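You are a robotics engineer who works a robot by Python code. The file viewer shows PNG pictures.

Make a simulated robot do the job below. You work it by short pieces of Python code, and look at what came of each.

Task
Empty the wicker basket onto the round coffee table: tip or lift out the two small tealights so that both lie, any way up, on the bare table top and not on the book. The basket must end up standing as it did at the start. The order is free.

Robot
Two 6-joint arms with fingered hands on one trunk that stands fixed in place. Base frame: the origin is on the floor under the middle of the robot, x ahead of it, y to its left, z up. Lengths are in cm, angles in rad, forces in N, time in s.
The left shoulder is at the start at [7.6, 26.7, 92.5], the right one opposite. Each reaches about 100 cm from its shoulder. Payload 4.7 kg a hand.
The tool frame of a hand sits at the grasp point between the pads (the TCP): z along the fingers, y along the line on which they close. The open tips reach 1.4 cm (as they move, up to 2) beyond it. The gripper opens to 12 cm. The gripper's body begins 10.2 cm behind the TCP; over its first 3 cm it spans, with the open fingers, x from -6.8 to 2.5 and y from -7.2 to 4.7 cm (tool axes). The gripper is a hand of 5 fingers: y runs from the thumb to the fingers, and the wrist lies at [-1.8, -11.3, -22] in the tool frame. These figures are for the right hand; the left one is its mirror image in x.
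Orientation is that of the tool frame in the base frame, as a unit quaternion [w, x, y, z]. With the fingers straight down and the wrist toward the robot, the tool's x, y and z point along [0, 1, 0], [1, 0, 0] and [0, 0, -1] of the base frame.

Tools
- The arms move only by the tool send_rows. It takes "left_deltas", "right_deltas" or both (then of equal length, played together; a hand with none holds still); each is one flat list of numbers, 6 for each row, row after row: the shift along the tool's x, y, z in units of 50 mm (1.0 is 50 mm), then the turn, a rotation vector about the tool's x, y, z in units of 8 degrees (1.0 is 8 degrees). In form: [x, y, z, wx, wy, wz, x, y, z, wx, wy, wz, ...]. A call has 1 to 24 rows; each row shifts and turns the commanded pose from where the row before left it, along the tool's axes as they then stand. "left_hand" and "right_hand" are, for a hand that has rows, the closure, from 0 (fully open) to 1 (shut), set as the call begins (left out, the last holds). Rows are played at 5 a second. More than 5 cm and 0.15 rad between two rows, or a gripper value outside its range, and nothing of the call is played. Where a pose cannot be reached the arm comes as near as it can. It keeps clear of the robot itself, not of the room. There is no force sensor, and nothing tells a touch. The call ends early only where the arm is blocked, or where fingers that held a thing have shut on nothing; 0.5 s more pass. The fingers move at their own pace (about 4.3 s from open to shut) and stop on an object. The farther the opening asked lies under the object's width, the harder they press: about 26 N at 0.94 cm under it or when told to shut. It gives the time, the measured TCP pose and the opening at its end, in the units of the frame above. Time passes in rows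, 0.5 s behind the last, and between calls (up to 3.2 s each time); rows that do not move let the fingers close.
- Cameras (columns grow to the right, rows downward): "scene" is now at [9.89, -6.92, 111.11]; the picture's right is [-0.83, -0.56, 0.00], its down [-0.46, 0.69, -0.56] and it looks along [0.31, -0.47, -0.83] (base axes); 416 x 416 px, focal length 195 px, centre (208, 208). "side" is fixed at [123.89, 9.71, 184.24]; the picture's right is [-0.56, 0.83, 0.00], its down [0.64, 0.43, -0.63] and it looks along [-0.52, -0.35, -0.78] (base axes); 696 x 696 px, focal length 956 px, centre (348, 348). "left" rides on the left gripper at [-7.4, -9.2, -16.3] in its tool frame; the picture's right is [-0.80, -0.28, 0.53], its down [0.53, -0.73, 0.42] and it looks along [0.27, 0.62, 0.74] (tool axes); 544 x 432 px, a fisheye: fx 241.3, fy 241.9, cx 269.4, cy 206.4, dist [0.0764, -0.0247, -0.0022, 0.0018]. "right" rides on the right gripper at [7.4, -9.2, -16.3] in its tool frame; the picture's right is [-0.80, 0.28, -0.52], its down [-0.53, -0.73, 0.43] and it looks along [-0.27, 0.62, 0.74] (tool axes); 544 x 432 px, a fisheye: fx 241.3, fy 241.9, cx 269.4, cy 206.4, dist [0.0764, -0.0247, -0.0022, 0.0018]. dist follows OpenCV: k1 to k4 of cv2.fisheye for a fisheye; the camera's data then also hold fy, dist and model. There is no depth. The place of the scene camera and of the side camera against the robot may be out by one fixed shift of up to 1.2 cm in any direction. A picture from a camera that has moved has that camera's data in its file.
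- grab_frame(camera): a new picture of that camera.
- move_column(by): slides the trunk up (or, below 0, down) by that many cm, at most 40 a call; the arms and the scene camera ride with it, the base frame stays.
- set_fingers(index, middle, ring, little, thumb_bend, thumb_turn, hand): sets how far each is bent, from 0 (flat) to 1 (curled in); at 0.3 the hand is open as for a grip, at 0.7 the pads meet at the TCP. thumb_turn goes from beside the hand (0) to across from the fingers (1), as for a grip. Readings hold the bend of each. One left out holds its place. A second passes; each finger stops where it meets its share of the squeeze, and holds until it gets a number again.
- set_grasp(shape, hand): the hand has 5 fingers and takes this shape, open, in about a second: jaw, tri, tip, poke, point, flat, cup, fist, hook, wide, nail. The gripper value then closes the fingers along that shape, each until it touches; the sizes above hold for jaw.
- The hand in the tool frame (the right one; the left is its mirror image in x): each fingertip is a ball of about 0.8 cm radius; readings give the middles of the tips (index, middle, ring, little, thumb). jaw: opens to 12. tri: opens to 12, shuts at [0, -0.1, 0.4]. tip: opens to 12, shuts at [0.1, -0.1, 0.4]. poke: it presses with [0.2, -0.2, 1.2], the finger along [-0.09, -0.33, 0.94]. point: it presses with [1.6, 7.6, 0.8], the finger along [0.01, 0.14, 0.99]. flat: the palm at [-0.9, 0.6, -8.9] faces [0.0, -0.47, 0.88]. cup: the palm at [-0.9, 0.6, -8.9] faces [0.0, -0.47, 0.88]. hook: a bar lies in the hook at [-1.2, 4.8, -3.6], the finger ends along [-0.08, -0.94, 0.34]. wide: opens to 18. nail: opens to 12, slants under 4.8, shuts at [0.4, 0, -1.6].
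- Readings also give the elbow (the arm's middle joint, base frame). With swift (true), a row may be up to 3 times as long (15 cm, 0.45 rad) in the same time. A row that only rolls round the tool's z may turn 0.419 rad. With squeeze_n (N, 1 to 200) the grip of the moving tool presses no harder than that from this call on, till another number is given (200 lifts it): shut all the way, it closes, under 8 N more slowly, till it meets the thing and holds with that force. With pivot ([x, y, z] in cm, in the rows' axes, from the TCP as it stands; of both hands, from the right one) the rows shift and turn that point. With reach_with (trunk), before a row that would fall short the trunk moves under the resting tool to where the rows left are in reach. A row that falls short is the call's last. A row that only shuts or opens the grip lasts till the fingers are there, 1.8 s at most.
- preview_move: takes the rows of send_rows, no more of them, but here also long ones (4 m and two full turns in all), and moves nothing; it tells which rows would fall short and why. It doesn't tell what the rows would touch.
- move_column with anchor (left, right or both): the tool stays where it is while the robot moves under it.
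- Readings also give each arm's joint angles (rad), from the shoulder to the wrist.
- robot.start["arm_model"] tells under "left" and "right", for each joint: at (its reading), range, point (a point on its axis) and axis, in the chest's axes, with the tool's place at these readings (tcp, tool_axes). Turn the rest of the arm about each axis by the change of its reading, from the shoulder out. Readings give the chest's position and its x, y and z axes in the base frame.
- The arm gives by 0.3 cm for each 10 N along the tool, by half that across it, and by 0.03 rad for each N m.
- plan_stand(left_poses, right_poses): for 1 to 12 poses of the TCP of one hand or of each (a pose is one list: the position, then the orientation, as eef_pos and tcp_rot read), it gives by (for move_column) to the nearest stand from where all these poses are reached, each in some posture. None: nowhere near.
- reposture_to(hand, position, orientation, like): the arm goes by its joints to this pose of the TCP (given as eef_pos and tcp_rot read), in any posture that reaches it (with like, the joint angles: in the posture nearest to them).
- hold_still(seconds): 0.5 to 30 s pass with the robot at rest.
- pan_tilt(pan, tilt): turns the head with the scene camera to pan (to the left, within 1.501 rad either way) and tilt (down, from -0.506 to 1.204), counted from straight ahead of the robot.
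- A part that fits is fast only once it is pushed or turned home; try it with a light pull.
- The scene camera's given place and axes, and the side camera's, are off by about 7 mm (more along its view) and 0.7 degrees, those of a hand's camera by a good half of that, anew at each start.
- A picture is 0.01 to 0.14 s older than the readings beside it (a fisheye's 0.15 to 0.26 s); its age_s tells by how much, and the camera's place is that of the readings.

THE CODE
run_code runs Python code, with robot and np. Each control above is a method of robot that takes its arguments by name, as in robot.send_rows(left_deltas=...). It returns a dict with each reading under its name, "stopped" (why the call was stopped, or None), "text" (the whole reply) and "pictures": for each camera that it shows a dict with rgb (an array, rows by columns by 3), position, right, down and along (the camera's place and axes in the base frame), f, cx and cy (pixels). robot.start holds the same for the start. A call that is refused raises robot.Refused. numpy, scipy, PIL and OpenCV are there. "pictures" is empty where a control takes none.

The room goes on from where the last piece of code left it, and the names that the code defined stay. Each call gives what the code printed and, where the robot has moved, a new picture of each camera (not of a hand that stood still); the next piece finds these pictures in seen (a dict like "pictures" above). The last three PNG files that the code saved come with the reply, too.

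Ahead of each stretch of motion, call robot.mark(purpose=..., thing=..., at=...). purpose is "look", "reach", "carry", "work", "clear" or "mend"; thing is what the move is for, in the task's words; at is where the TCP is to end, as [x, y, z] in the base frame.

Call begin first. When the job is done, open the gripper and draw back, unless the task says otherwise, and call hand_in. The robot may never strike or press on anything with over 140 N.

Request:
begin()

```text
The code runs in /workdir/runs/start0.
t: 0.0
left_eef_pos: [56.89, 45.06, 61.95]
left_tcp_rot: [0.0, 0.707, 0.707, 0.0]
left_width: 11.94
left_shape: jaw
left_bend: [0.3, 0.3, 0.3, 0.3, 0.3, 0.97]
left_fingertips: [[-0.7, 6.79, 0.4], [1.39, 6.79, 0.5], [3.27, 6.86, 0.04], [5.13, 6.69, -2.13], [0.0, -6.92, 0.25]]
left_joint angles: [0.251, 0.92, 0.0, 2.108, 0.787, -1.532, 0.485]
left_elbow: [19.4, 59.94, 68.4]
right_eef_pos: [48.68, -53.02, 61.8]
right_tcp_rot: [0.001, 0.708, 0.706, 0.0]
right_width: 11.95
right_shape: jaw
right_bend: [0.3, 0.3, 0.3, 0.3, 0.3, 0.97]
right_fingertips: [[0.74, 6.83, 0.4], [-1.32, 6.73, 0.51], [-3.37, 6.97, 0.01], [-5.16, 6.71, -2.21], [-0.07, -6.89, 0.33]]
right_joint angles: [-0.127, 1.382, 0.0, 2.155, 0.979, -1.026, 0.641]
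right_elbow: [7.31, -68.76, 84.36]
trunk travel left (down, up): [-40.1, 53.9]
chest position: [0.17, -0.09, 92.83]
chest axes: [[1.0, -0.0004, -0.0026], [0.0004, 1.0, 0.0004], [0.0026, -0.0004, 1.0]]
head pan, tilt: [-0.981, 0.972]
at 0 s; pictures: scene, right, left, side
```

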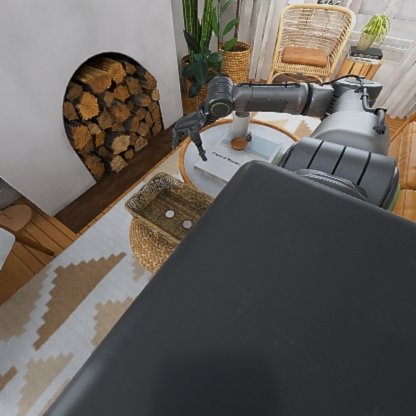

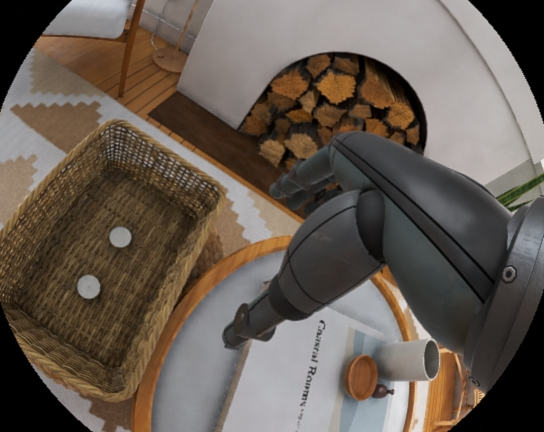

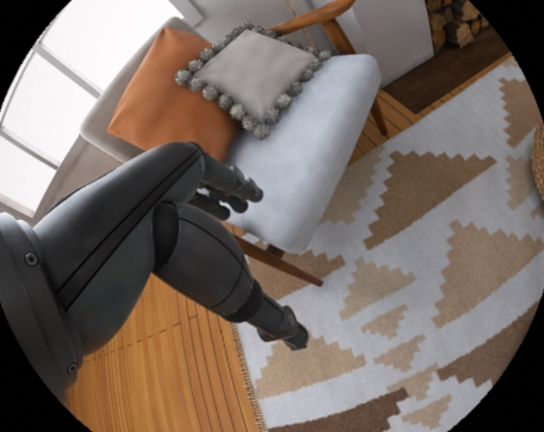

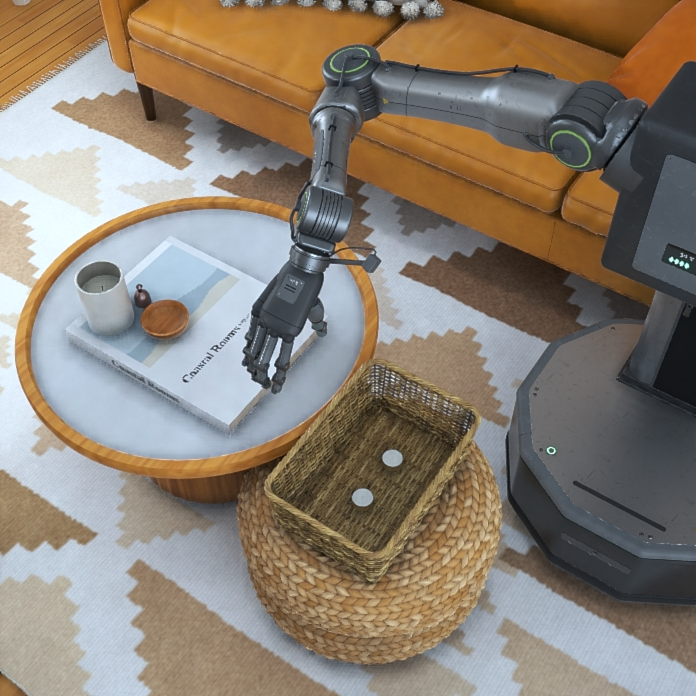

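```python
import numpy as np, cv2, json
from PIL import Image
S=robot.start
print({k:v for k,v in S.items() if k not in('pictures','text')})
for k,p in S['pictures'].items():
    print(k,{a:b for a,b in p.items() if a!='rgb'})
def crop(p,box,sc,name):
    im=Image.fromarray(p['rgb'] if isinstance(p,dict) else p).crop(box); im=im.resize((int(im.width*sc),int(im.height*sc)),Image.BICUBIC); im.save(name)
crop(S['pictures']['side'],(230,330,530,630),3.5,'a.png')
crop(S['pictures']['right'],(0,90,300,432),3,'b.png')
crop(S['pictures']['scene'],(110,100,310,290),5,'c.png')
```

```text
{'stopped': None, 't': 0.0, 'left_eef_pos': [56.89, 45.06, 61.95], 'left_tcp_rot': [0.0, 0.707, 0.707, 0.0], 'left_width': 11.94, 'left_shape': 'jaw', 'left_bend': [0.3, 0.3, 0.3, 0.3, 0.3, 0.97], 'left_fingertips': [[-0.7, 6.79, 0.4], [1.39, 6.79, 0.5], [3.27, 6.86, 0.04], [5.13, 6.69, -2.13], [0.0, -6.92, 0.25]], 'left_joint angles': [0.251, 0.92, 0.0, 2.108, 0.787, -1.532, 0.485], 'left_elbow': [19.4, 59.94, 68.4], 'right_eef_pos': [48.68, -53.02, 61.8], 'right_tcp_rot': [0.001, 0.708, 0.706, 0.0], 'right_width': 11.95, 'right_shape': 'jaw', 'right_bend': [0.3, 0.3, 0.3, 0.3, 0.3, 0.97], 'right_fingertips': [[0.74, 6.83, 0.4], [-1.32, 6.73, 0.51], [-3.37, 6.97, 0.01], [-5.16, 6.71, -2.21], [-0.07, -6.89, 0.33]], 'right_joint angles': [-0.127, 1.382, 0.0, 2.155, 0.979, -1.026, 0.641], 'right_elbow': [7.31, -68.76, 84.36], 'trunk travel left (down, up)': [-40.1, 53.9], 'chest position': [0.17, -0.09, 92.83], 'chest axes': [[1.0, -0.0004, -0.0026], [0.0004, 1.0, 0.0004], [0.0026, -0.0004, 1.0]], 'head pan, tilt': [-0.981, 0.972], 'arm_model': {'left': {'at': [0.2508, 0.91996, 0.0, 2.10871, 0.78679, -1.53153, 0.48607], 'range': [[-1.15192, 2.96706], [-0.40143, 2.56563], [0.0, 0.0], [0.03491, 2.51327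], [-2.86234, 2.86234], [-2.00713, 2.00713], [-3.00197, 3.00197]], 'point': [[6.76, 19.16, -0.46], [7.32, 26.7, -0.39], [9.92, 36.79, -7.84], [19.14, 60.1, -24.44], [28.9, 57.3, -20.4], [45.02, 46.95, -9.24], [48.35, 46.95, -13.61]], 'axis': [[0.0008, -0.9555, -0.2951], [0.9681, -0.0732, 0.2396], [0.0, 0.0, 0.0], [0.1462, -0.6116, -0.7776], [-0.7271, 0.4666, -0.5037], [-0.3718, -0.8843, -0.2825], [-0.6053, 0.0002, 0.796]], 'slides': [False, False, False, False, False, False, False], 'tcp': [56.46, 45.16, -31.22], 'tool_axes': [[-0.0001, 1.0, -0.0003], [1.0, 0.0001, 0.0043], [0.0043, -0.0003, -1.0]]}, 'right': {'at': [-0.12689, 1.3816, 0.0, 2.15601, 0.97896, -1.02573, 0.64106], 'range': [[-1.15192, 2.96706], [-0.40143, 2.56563], [0.0, 0.0], [0.03491, 2.51327], [-2.86234, 2.86234], [-2.00713, 2.00713], [-3.00197, 3.00197]], 'point': [[6.76, -19.09, -0.44], [6.48, -26.64, -0.42], [5.72, -39.21, -2.78], [7.17, -68.65, -8.67], [17.76, -66.04, -9.35], [36.82, -54.71, -9.28], [40.16, -54.72, -13.66]], 'axis': [[-0.0008, -0.9552, 0.2959], [-0.9923, 0.0375, 0.1184], [0.0, 0.0, 0.0], [0.1092, -0.1899, 0.9757], [0.8598, 0.5107, 0.0031], [0.475, -0.8018, 0.3626], [0.6063, -0.0005, -0.7953]], 'slides': [False, False, False, False, False, False, False], 'tcp': [48.29, -52.94, -31.25], 'tool_axes': [[0.0007, 1.0, -0.0001], [1.0, -0.0007, 0.0056], [0.0056, -0.0001, -1.0]]}}}
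scene {'position': array([  9.89,  -6.92, 111.11]), 'right': array([-0.8308, -0.5565,  0.0019]), 'down': array([-0.4613,  0.6867, -0.5619]), 'along': array([ 0.3114, -0.4677, -0.8272]), 'f': 194.7, 'cx': 208.0, 'cy': 208.0, 'age_s': 0.045}
right {'position': array([ 39.29, -45.59,  78.01]), 'right': array([ 0.2775, -0.8039,  0.5261]), 'down': array([-0.7336, -0.5309, -0.4244]), 'along': array([ 0.6205, -0.2682, -0.737 ]), 'f': 241.3, 'cx': 269.4, 'cy': 206.4, 'fy': 241.9, 'dist': array([ 0.0764, -0.0247, -0.0022,  0.0018]), 'model': 'fisheye', 'age_s': 0.216}
left {'position': array([47.54, 37.59, 78.1 ]), 'right': array([-0.2793, -0.8032, -0.5262]), 'down': array([-0.7326,  0.5324, -0.424 ]), 'along': array([ 0.6207,  0.2672, -0.7371]), 'f': 241.3, 'cx': 269.4, 'cy': 206.4, 'fy': 241.9, 'dist': array([ 0.0764, -0.0247, -0.0022,  0.0018]), 'model': 'fisheye', 'age_s': 0.201}
side {'position': array([123.89,   9.71, 184.24]), 'right': array([-0.5583,  0.8297,  0.    ]), 'down': array([ 0.6437,  0.4332, -0.6309]), 'along': array([-0.5234, -0.3522, -0.7759]), 'f': 956.1, 'cx': 348.0, 'cy': 348.0, 'age_s': 0.093}
at 0 s; pictures: a.png, b.png, c.png
```

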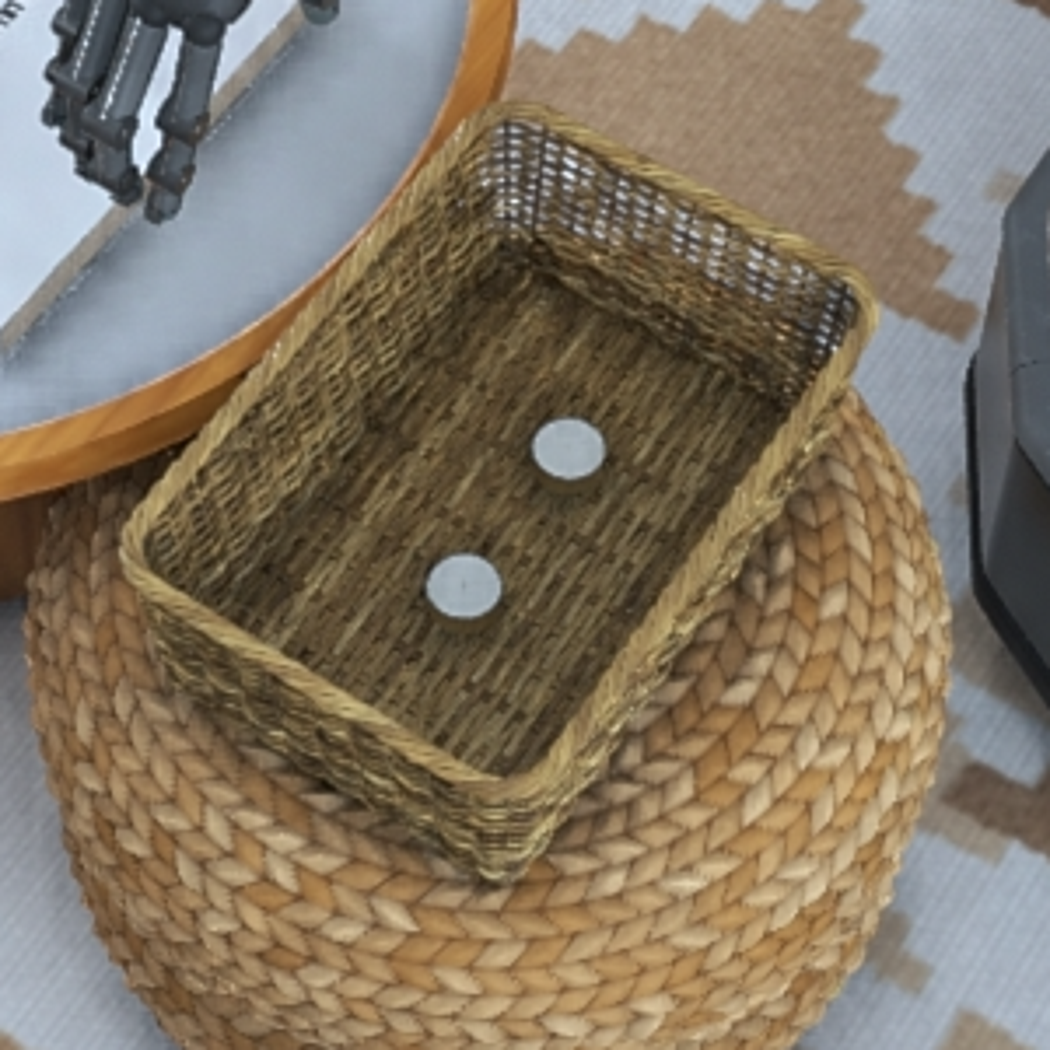

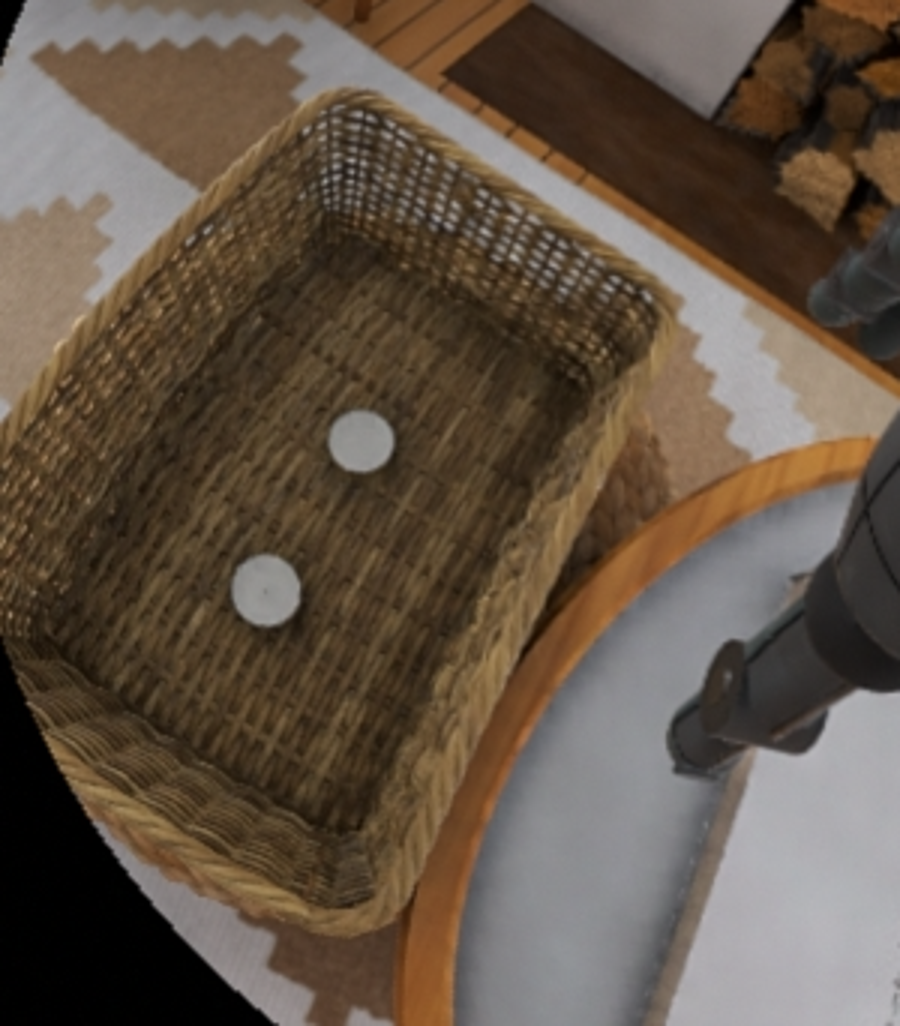

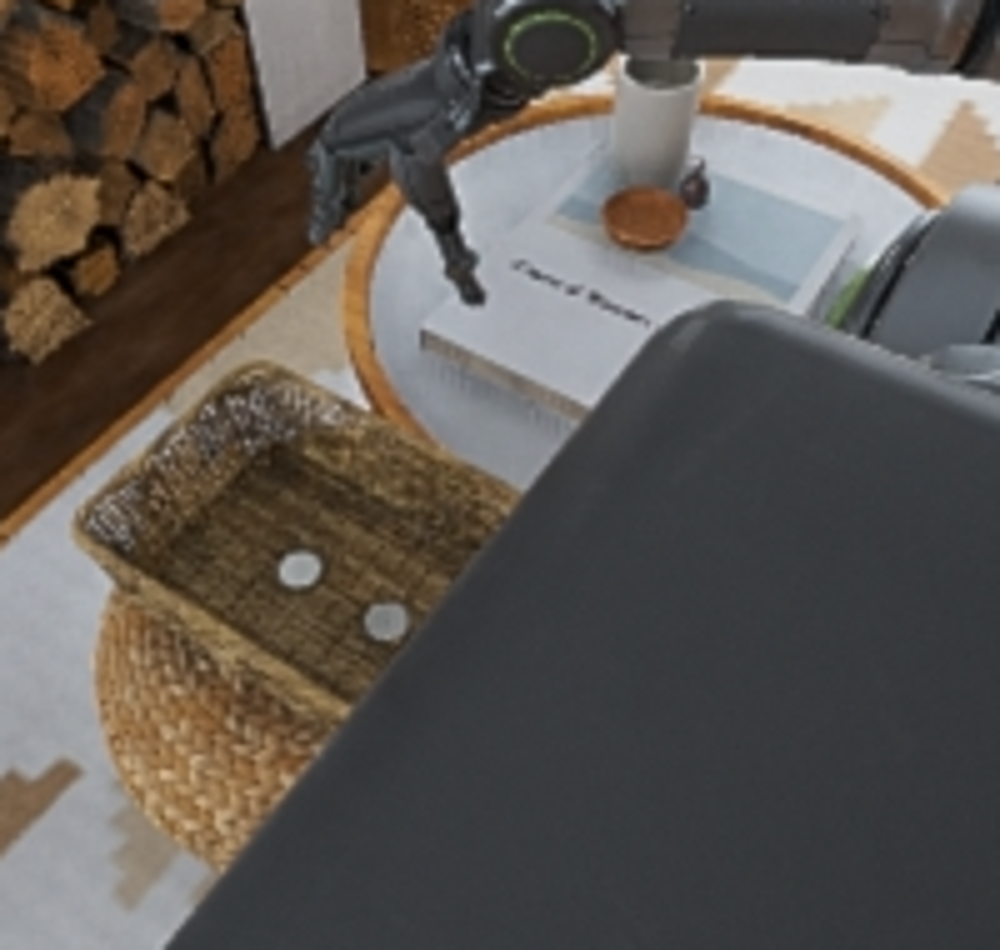

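```python
from scipy.spatial.transform import Rotation as Rot
def ray(p,u,v):
    if p.get('model')=='fisheye':
        K=np.array([[p['f'],0,p['cx']],[0,p['fy'],p['cy']],[0,0,1.]])
        xd=(u-p['cx'])/p['f']; yd=(v-p['cy'])/p['fy']; td=np.hypot(xd,yd); k=p['dist']; t=td
        for _ in range(20):
            f=t*(1+k[0]*t**2+k[1]*t**4+k[2]*t**6+k[3]*t**8)-td
            t-=f/(1+3*k[0]*t**2+5*k[1]*t**4+7*k[2]*t**6+9*k[3]*t**8)
        c=np.array([np.sin(t)*xd/td,np.sin(t)*yd/td,np.cos(t)])
    else: c=np.array([(u-p['cx'])/p['f'],(v-p['cy'])/p['f'],1])
    d=c[0]*np.array(p['right'])+c[1]*np.array(p['down'])+c[2]*np.array(p['along'])
    return np.array(p['position'],float),d/np.linalg.norm(d)
def proj(p,X):
    X=np.atleast_2d(X)-np.array(p['position'])
    c=X@np.array([p['right'],p['down'],p['along']]).T
    if p.get('model')=='fisheye':
        r=np.hypot(c[:,0],c[:,1]); t=np.arctan2(r,c[:,2]); k=p['dist']
        td=t*(1+k[0]*t**2+k[1]*t**4+k[2]*t**6+k[3]*t**8)
        return np.c_[p['cx']+p['f']*td*c[:,0]/r,p['cy']+p['fy']*td*c[:,1]/r]
    return np.c_[p['cx']+p['f']*c[:,0]/c[:,2],p['cy']+p['f']*c[:,1]/c[:,2]]
def tri(rays):
    A=np.zeros((3,3));b=np.zeros(3)
    for o,d in rays:
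        M=np.eye(3)-np.outer(d,d);A+=M;b+=M@o
    X=np.linalg.solve(A,b)
    return X.round(2),[round(float(np.linalg.norm(np.cross(X-o,d))),2) for o,d in rays]
def onz(p,u,v,z):
    o,d=ray(p,u,v); return o+d*(z-o[2])/d[2]
P=S['pictures'];sd,rt,sc=P['side'],P['right'],P['scene']
for n,a,b,c in [('A',(362.6,497.4),(120.7,237),(169.8,214)),('B',(392.6,458.1),(88.7,286.7),(187.4,224.2))]:
    R=[ray(sd,*a),ray(rt,*b),ray(sc,*c)]
    print(n,tri(R),tri(R[:2]),tri(R[1:]),tri(R[::2]))
# basket corners
for n,a,b in [('far-right',(230+130/3.5,330+545/3.5),(672/3,90+310/3)),('far-left',(230+510/3.5,330+795/3.5),(340/3,90+95/3)),('near-right',(230+510/3.5,330+108/3.5),(365/3,90+925/3))]:
    print(n,tri([ray(sd,*a),ray(rt,*b)]))
crop(sd,(0,180,400,520),2.8,'a.png')
crop(rt,(120,220,480,432),3,'b.png')
```

```text
A (array([ 50.93, -37.15,  35.5 ]), [0.75, 0.75, 0.14]) (array([ 50.85, -37.2 ,  35.35]), [0.74, 0.74]) (array([ 51.61, -37.6 ,  34.34]), [0.09, 0.09]) (array([ 50.74, -36.61,  36.06]), [0.25, 0.25])
B (array([ 40.98, -37.19,  35.5 ]), [0.81, 0.67, 0.17]) (array([ 40.85, -37.15,  35.1 ]), [0.72, 0.72]) (array([ 41.35, -37.64,  34.8 ]), [0.05, 0.05]) (array([ 40.83, -36.69,  36.14]), [0.37, 0.37])
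far-right (array([ 62.84, -48.35,  46.08]), [0.66, 0.66])
far-left (array([ 63.41, -26.11,  45.13]), [0.37, 0.37])
near-right (array([ 29.94, -48.3 ,  44.63]), [0.83, 0.83])
at 0 s; pictures: a.png, b.png
```

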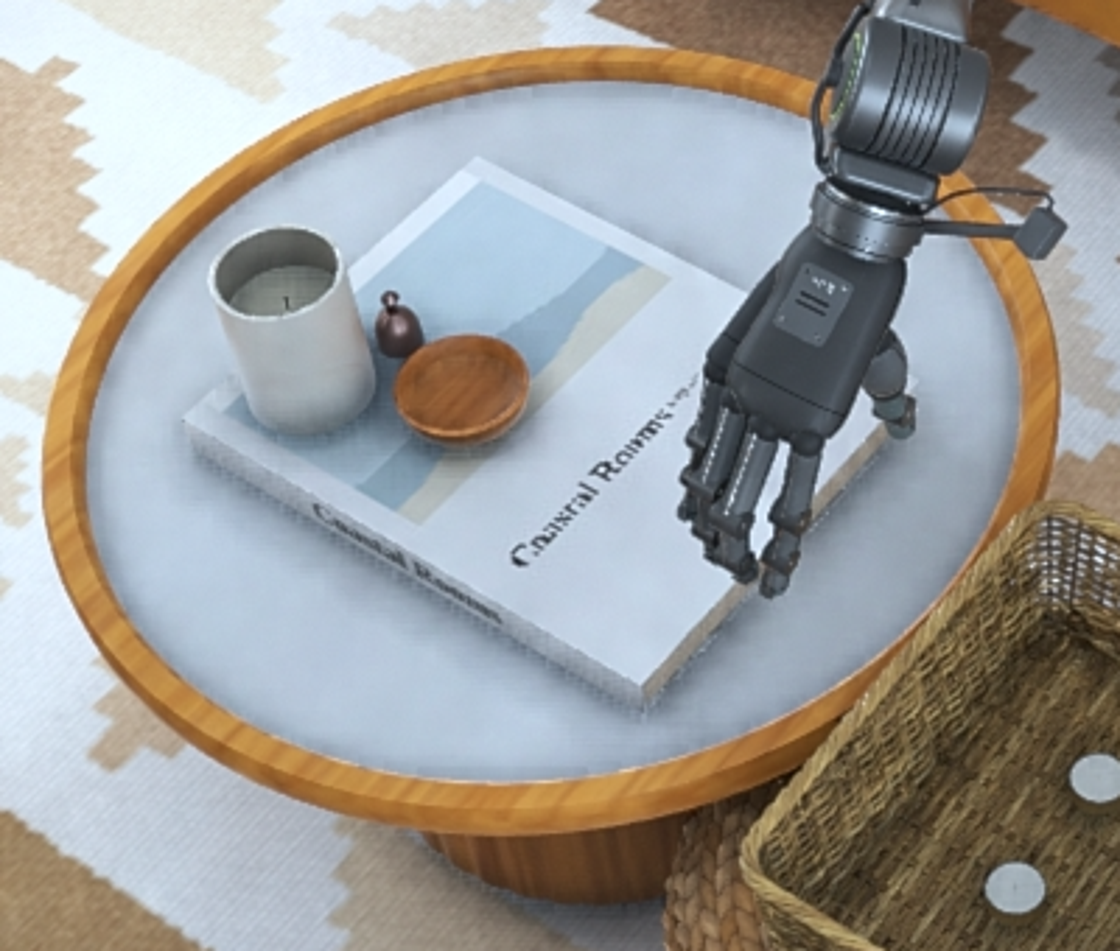

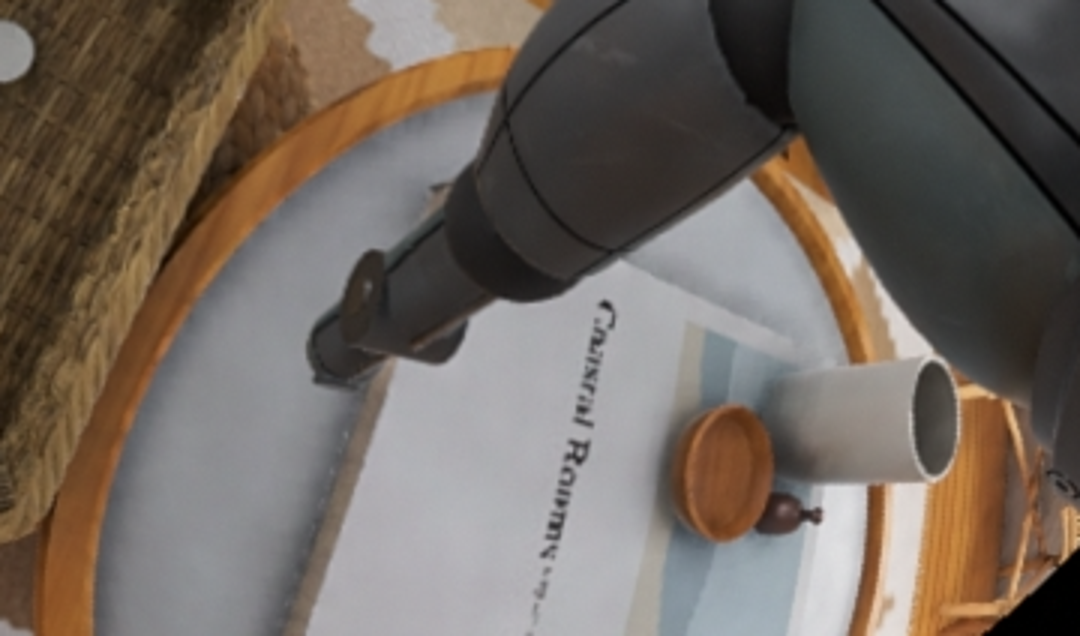

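```python
sdp=lambda x,y:(x/2.8,180+y/2.8)
rtp=lambda x,y:(120+x/3,220+y/3)
scp=lambda x,y:(110+x/5,100+y/5)
print('pic corner',tri([ray(sd,*sdp(420,524)),ray(rt,*rtp(688,322))]))
print('C',tri([ray(sd,*sdp(519,560)),ray(rt,*rtp(606,308)),ray(sc,*scp(516,265))]))
print('book corner top',tri([ray(sd,*sdp(642,686)),ray(rt,*rtp(432,187)),ray(sc,*scp(420,329))]))
print('knob',tri([ray(sd,*sdp(390,297)),ray(rt,*rtp(819,516)),ray(sc,*scp(699,163))]))
print('book far corner',tri([ray(sd,*sdp(476,156)),ray(sc,*scp(856,218))]))
print('bowl',tri([ray(sd,*sdp(461,386)),ray(rt,*rtp(728,473)),ray(sc,*scp(645,214))]))
print('cup',tri([ray(sd,*sdp(276,272)),ray(rt,*rtp(935,419))]))
# calibrate against own fingertips
def pose(r,h='right'):
    q=r[h+'_tcp_rot']; return np.array(r[h+'_eef_pos'],float),Rot.from_quat([q[1],q[2],q[3],q[0]])
p0,R0=pose(S)
tips=p0+R0.apply(S['right_fingertips'])
print(tips, (proj(sd,tips)-[0,180])*2.8,(proj(sc,tips)-[110,100])*5,proj(rt,tips))
```

```text
pic corner (array([ 53.24, -82.61,  43.76]), [0.46, 0.46])
C (array([ 51.97, -75.08,  43.84]), [0.4, 0.5, 0.16])
book corner top (array([ 54.89, -62.37,  42.82]), [0.21, 0.55, 0.51])
knob (array([ 41.81, -94.19,  48.63]), [0.33, 0.23, 0.13])
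book far corner (array([  25.58, -100.98,   44.66]), [0.17, 0.17])
bowl (array([ 43.79, -86.63,  46.1 ]), [0.39, 0.21, 0.2])
cup (array([ 48.49, -96.64,  55.45]), [0.25, 0.25])
[[ 55.51262489 -52.29988446  61.40862978]
 [ 55.40695128 -54.35974717  61.30139795]
 [ 55.64044268 -56.40970739  61.80463236]
 [ 55.37224298 -58.19581874  64.02678788]
 [ 41.79030247 -53.07098321  61.46034037]] [[742.03141096 586.2316916 ]
 [714.61479571 570.04213361]
 [683.13620608 551.56368664]
 [658.01739896 510.99442425]
 [870.00088296 427.28197688]] [[327.92213788 231.1915935 ]
 [345.5386531  218.86390117]
 [358.47740157 198.99947133]
 [372.04274502 164.50107252]
 [477.74107475 291.76809148]] [[281.01722803 193.43934716]
 [296.04206476 205.65306332]
 [314.45724982 212.41407105]
 [341.4867473  214.67428329]
 [241.23301928 335.80720861]]
at 0 s; pictures: none, as the robot has not moved
```

```python
from scipy.optimize import least_squares
def adj(p,d):
    q=dict(p); R=Rot.from_rotvec(d[3:6])
    q['position']=np.array(p['position'])+d[:3]
    for k in('right','down','along'): q[k]=R.apply(p[k])
    return q
obs={'A':{0:(362.6,497.4),1:(120.7,237),2:(169.8,214)},'B':{0:(392.6,458.1),1:(88.7,286.7),2:(187.4,224.2)},
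'pic':{0:sdp(420,524),1:rtp(688,322)},'C':{0:sdp(519,560),1:rtp(606,308),2:scp(516,265)},
'bc':{0:sdp(642,686),1:rtp(432,187),2:scp(420,329)},'knob':{0:sdp(390,297),1:rtp(819,516),2:scp(699,163)},
'bfar':{0:sdp(476,156),2:scp(856,218)},'bowl':{0:sdp(461,386),1:rtp(728,473),2:scp(645,214)},'cup':{0:sdp(276,272),1:rtp(935,419)}}
known=[(tips[0],0,sdp(772,586)),(tips[1],0,sdp(744,571)),(tips[4],0,sdp(900,427)),(tips[4],2,scp(473,293)),(tips[0],2,scp(321,233))]
cams=[sd,rt,sc];names=list(obs)
def res(x):
    C=[adj(cams[i],x[6*i:6*i+6]) for i in range(3)];r=[]
    for i,(a,b) in enumerate([(0.9,0.009),(0.3,0.005),(0.9,0.009)]):
        r+=list(x[6*i:6*i+3]/a)+list(x[6*i+3:6*i+6]/b)
    for j,n in enumerate(names):
        for i,uv in obs[n].items(): r+=list((proj(C[i],x[18+3*j:21+3*j])[0]-uv)/(0.5 if n in 'AB' else 1.0))
    for X,i,uv in known: r+=list((proj(C[i],X)[0]-uv)/1.0)
    return np.array(r)
x0=np.r_[np.zeros(18),np.concatenate([tri([ray(cams[i],*uv) for i,uv in obs[n].items()])[0] for n in names])]
o=least_squares(res,x0);print(o.cost,o.x[:18].round(3))
for j,n in enumerate(names):print(n,o.x[18+3*j:21+3*j].round(2))
camfix=o.x[:18].copy()
sd2,rt2,sc2=[adj(cams[i],o.x[6*i:6*i+6]) for i in range(3)]
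def ortho(p,z,xr,yr,s,name,grid=5):
    xs=np.arange(xr[1],xr[0],-1/s);ys=np.arange(yr[1],yr[0],-1/s)
    X,Y=np.meshgrid(xs,ys,indexing='ij');uv=proj(p,np.c_[X.ravel(),Y.ravel(),np.full(X.size,z)]).reshape(*X.shape,2).astype(np.float32)-0.5
    im=cv2.remap(np.ascontiguousarray(p['rgb']),uv[...,0],uv[...,1],cv2.INTER_CUBIC);ov=im.copy()
    for x in range(int(np.ceil(xr[0]/grid))*grid,int(xr[1])+1,grid):
        r=int((xr[1]-x)*s);cv2.line(ov,(0,r),(im.shape[1],r),(255,0,0),1);cv2.putText(ov,str(x),(2,r-2),0,0.45,(255,0,0),1);cv2.putText(im,str(x),(2,r-2),0,0.45,(255,0,0),1)
    for y in range(int(np.ceil(yr[0]/grid))*grid,int(yr[1])+1,grid):
        c=int((yr[1]-y)*s);cv2.line(ov,(c,0),(c,im.shape[0]),(255,0,0),1);cv2.putText(ov,str(y),(c+2,12),0,0.45,(255,0,0),1);cv2.putText(im,str(y),(c+2,12),0,0.45,(255,0,0),1)
    Image.fromarray(cv2.addWeighted(im,0.65,ov,0.35,0)).save(name)
print('bookbottom',tri([ray(sd2,*sdp(644,711)),ray(sc2,*scp(421,346))]))
for n,a,b in [('far-right',(230+130/3.5,330+545/3.5),(672/3,90+310/3)),('far-left',(230+510/3.5,330+795/3.5),(340/3,90+95/3)),('near-right',(230+510/3.5,330+108/3.5),(365/3,90+925/3))]:
    print(n,tri([ray(sd2,*a),ray(rt2,*b)]))
ortho(sd2,41,(5,80),(-115,-20),11,'a.png')
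ortho(rt2,41,(5,80),(-115,-20),11,'b.png')
ortho(sd2,35,(28,65),(-55,-20),25,'c.png')
```

```text
15.044514970636707 [ 0.624 -0.437  0.225 -0.008 -0.005 -0.002  0.121 -0.468  0.007 -0.001
 -0.001  0.004  0.201 -0.201 -0.218 -0.003  0.    -0.006]
A [ 51.46 -38.18  34.93]
B [ 41.42 -38.17  34.82]
pic [ 53.9  -84.52  42.9 ]
C [ 52.52 -77.03  42.72]
bc [ 55.41 -64.03  41.31]
knob [ 42.15 -96.49  47.64]
bfar [  25.39 -103.74   43.51]
bowl [ 44.18 -88.81  44.95]
cup [ 49.05 -98.68  54.95]
bookbottom (array([ 55.95, -64.16,  39.52]), [0.02, 0.02])
far-right (array([ 63.64, -49.39,  45.64]), [0.03, 0.03])
far-left (array([ 64.06, -26.99,  44.91]), [0.38, 0.38])
near-right (array([ 30.38, -49.36,  44.24]), [0.22, 0.22])
at 0 s; pictures: a.png, b.png, c.png
```

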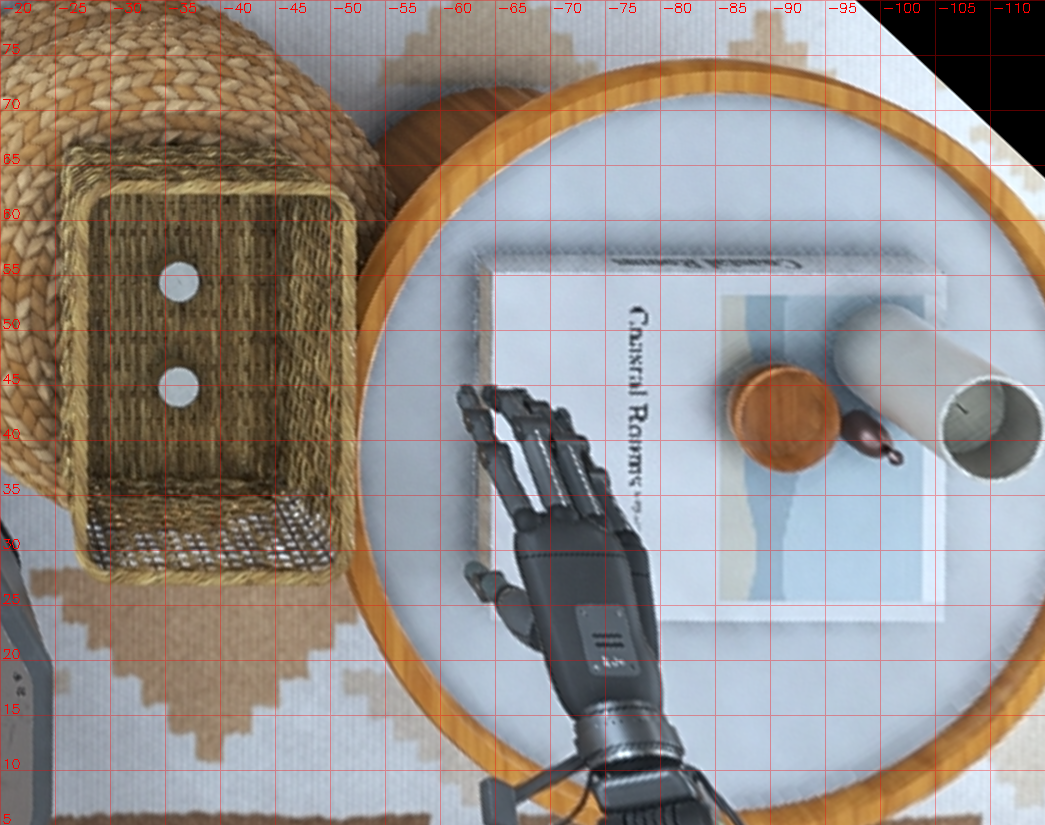

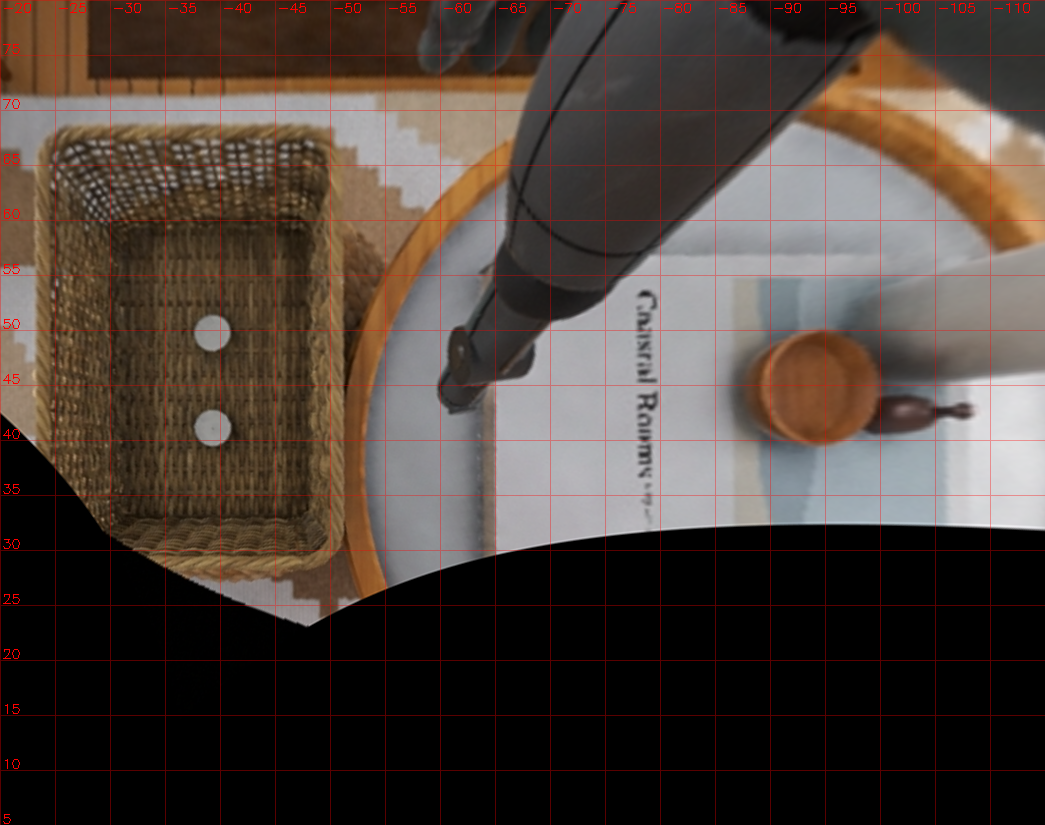

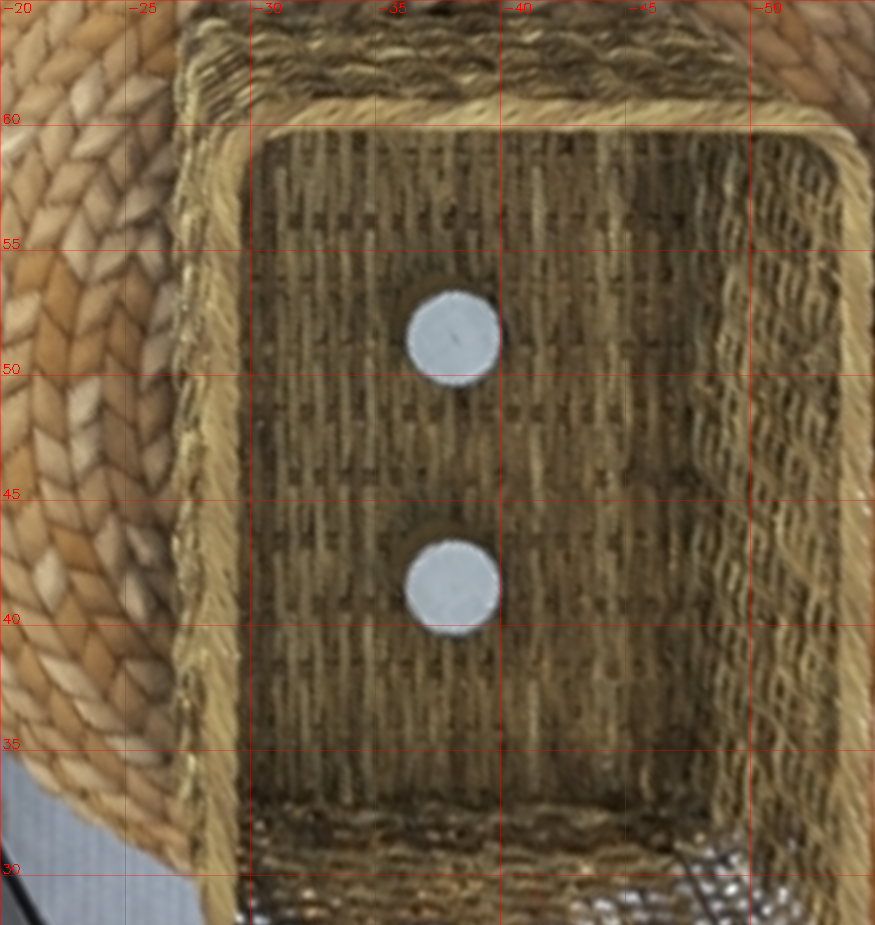

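```python
from scipy.interpolate import CubicSpline, PchipInterpolator
from scipy.spatial.transform import Slerp
last=S
RD=Rot.from_matrix(np.array([[0,1,0],[1,0,0],[0,0,-1.]]).T)
def yawR(a): return Rot.from_euler('z',a,degrees=True)*RD
def rows_from(p,R,ps,Rs):
    out=[]
    for q,Q in zip(ps,Rs):
        out+=list(R.inv().apply(np.array(q)-p)/5)+list((R.inv()*Q).as_rotvec()/np.radians(8)); p,R=np.array(q,float),Q
    return [float(v) for v in out]
p,R=pose(last)
W=[(41.4,-38.2,50),(41.4,-38.2,35.3),(41.4,-38.2,52),(35,-58,52),(35,-58,42),(35,-58,52),(51.4,-38.2,52),(51.4,-38.2,35.3),(51.4,-38.2,52),(45,-58,52),(45,-58,42),(45,-58,60)]
r=robot.preview_move(right_deltas=rows_from(p,R,W,[RD]*len(W)));print(r['text'])
ortho(sd2,40.5,(20,65),(-75,-45),22,'a.png')
ortho(rt2,40.5,(20,65),(-75,-45),22,'b.png')
crop(sd,(340,435,420,520),12,'c.png')
```

```text
every row is in reach
right fingertips at the last pose, as now bent (base frame): [[51.7, -57.2, 59.6], [51.7, -59.2, 59.5], [51.8, -61.2, 60.0], [51.6, -63.0, 62.2], [38.0, -58.0, 59.7]]
at 0 s; pictures: scene, side, a.png, b.png, c.png
```

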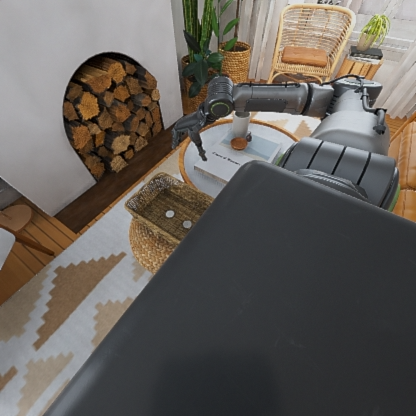

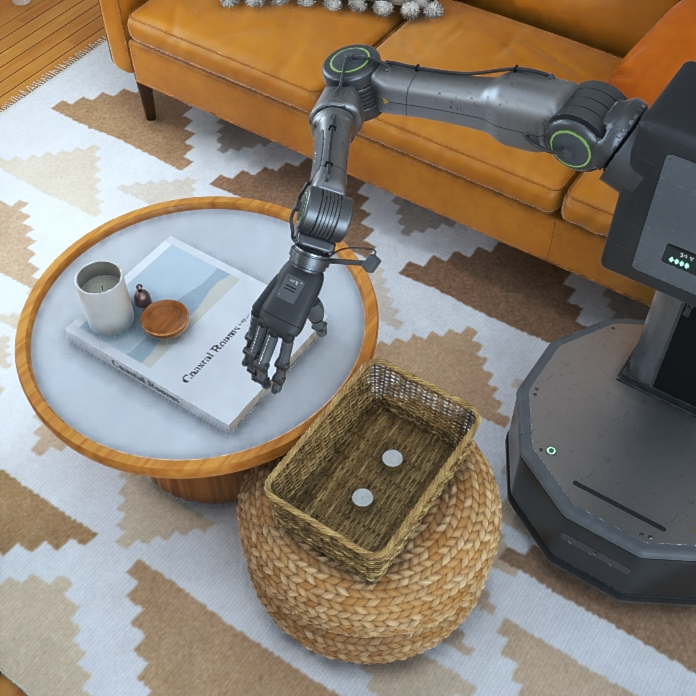

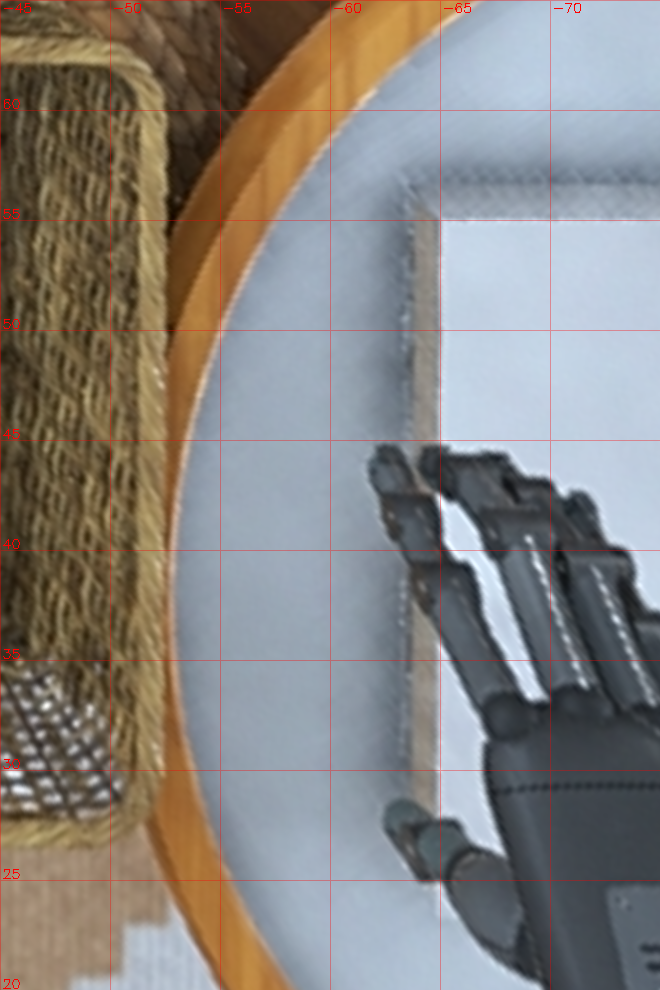

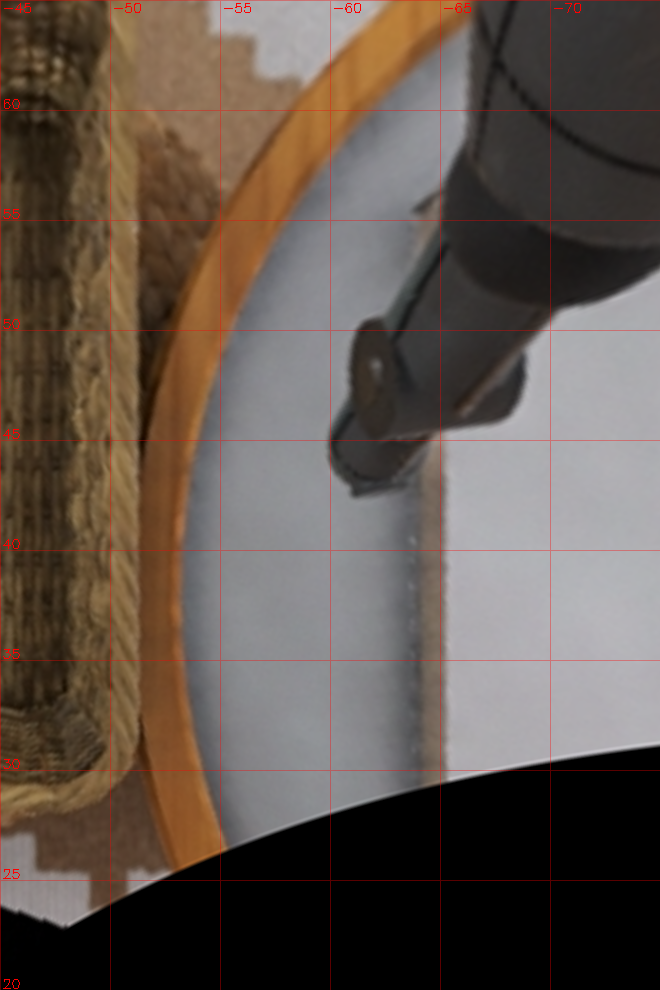

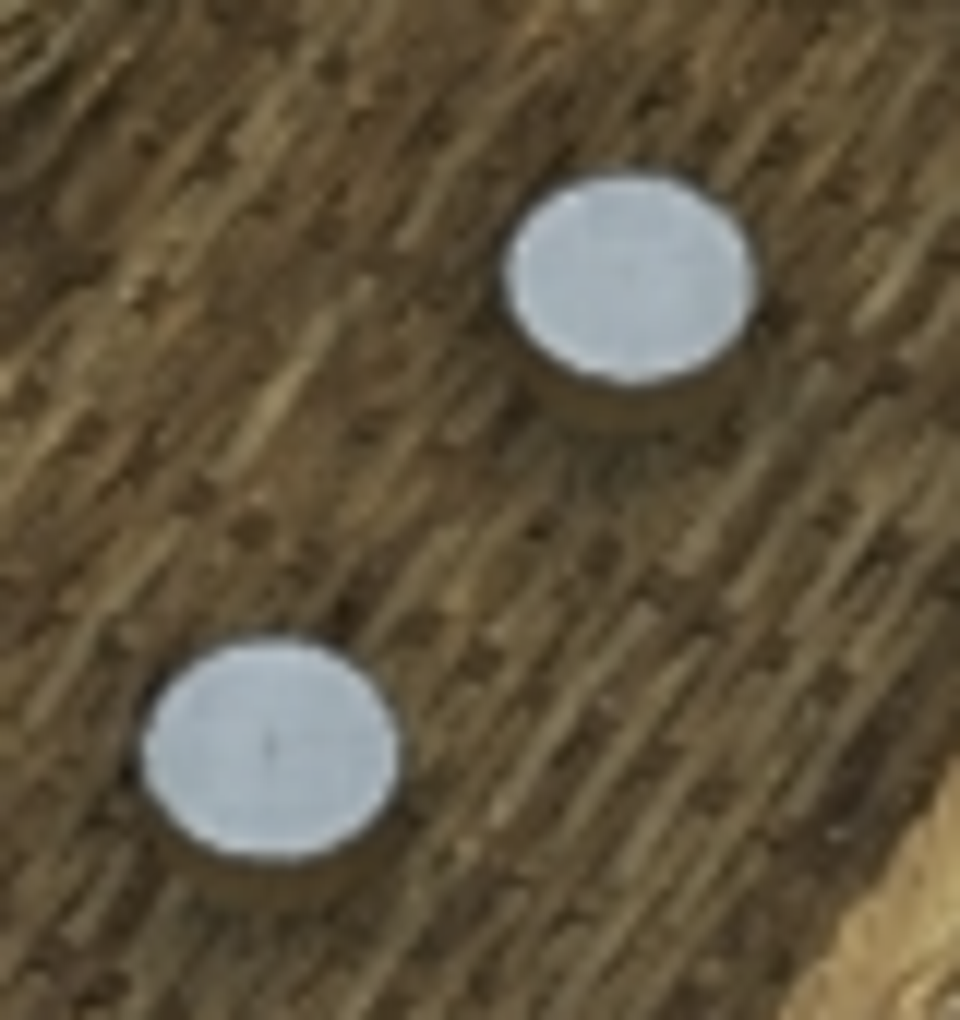

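```python
def path(pts,R1=None,n=None,step=2.4,rad=5.0):
    p,R=pose(last); R1=R if R1 is None else R1
    P=[p]+[np.array(a,float) for a in pts]
    D=[P[0]]
    for i in range(1,len(P)-1):
        a,b,c=P[i-1],P[i],P[i+1]; la,lc=np.linalg.norm(a-b),np.linalg.norm(c-b)
        s=b+(a-b)/la*min(rad,la/2); e=b+(c-b)/lc*min(rad,lc/2)
        for t in np.linspace(0,1,15): D.append((1-t)**2*s+2*t*(1-t)*b+t*t*e)
    D.append(P[-1]);D=np.array(D)
    L=np.r_[0,np.cumsum(np.linalg.norm(np.diff(D,axis=0),axis=1)+1e-9)]
    if n is None: n=int(min(24,max(3,np.ceil(L[-1]/step))))
    u=(1-np.cos(np.pi*np.arange(1,n+1)/n))/2
    ps=np.array([np.interp(u*L[-1],L,D[:,k]) for k in range(3)]).T
    Rs=Slerp([0,1],Rot.concatenate([R,R1]))(np.clip(u,0,1))
    return rows_from(p,R,ps,[Rs[i] for i in range(n)]),ps
def show(r):
    print({k:r[k] for k in ('stopped','t','right_eef_pos','right_tcp_rot','right_width','right_bend','right_fingertips','right_elbow','chest position') if k in r})
def go(pts,R1=None,n=None,step=2.4,rad=5.0,**kw):
    global last
    rows,ps=path(pts,R1,n,step,rad)
    last=robot.send_rows(right_deltas=rows,**kw); show(last); return last
robot.mark(purpose='reach',thing='near tealight in the wicker basket',at=[41.4,-38.0,35.4])
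last=robot.set_grasp(shape='tri',hand='right');show(last)
go([(41.4,-38,53),(41.4,-38,42.5)],RD,rad=7,right_hand=0.45)
```

```text
{'stopped': None, 't': 0.9, 'right_eef_pos': [48.69, -53.01, 61.8], 'right_tcp_rot': [0.001, 0.708, 0.706, 0.0], 'right_width': 11.84, 'right_bend': [0.31, 0.3, 0.94, 0.92, 0.31, 0.97], 'right_fingertips': [[0.96, 6.84, 0.35], [-1.15, 6.8, 0.49], [-3.04, -0.74, -6.34], [-4.34, -1.07, -6.73], [0.0, -6.84, 0.22]], 'right_elbow': [7.31, -68.76, 84.36], 'chest position': [0.17, -0.09, 92.83]}
{'stopped': None, 't': 3.8, 'right_eef_pos': [41.07, -38.03, 42.55], 'right_tcp_rot': [0.0, 0.707, 0.707, -0.001], 'right_width': 6.56, 'right_bend': [0.48, 0.48, 0.95, 0.96, 0.49, 1.0], 'right_fingertips': [[0.98, 4.05, 0.52], [-0.95, 4.18, 0.51], [-3.03, -0.81, -6.54], [-4.26, -1.04, -7.37], [-0.05, -4.24, 0.49]], 'right_elbow': [-1.22, -46.32, 55.08], 'chest position': [0.12, 0.12, 92.89]}
at 4 s; pictures: scene, right, side
```

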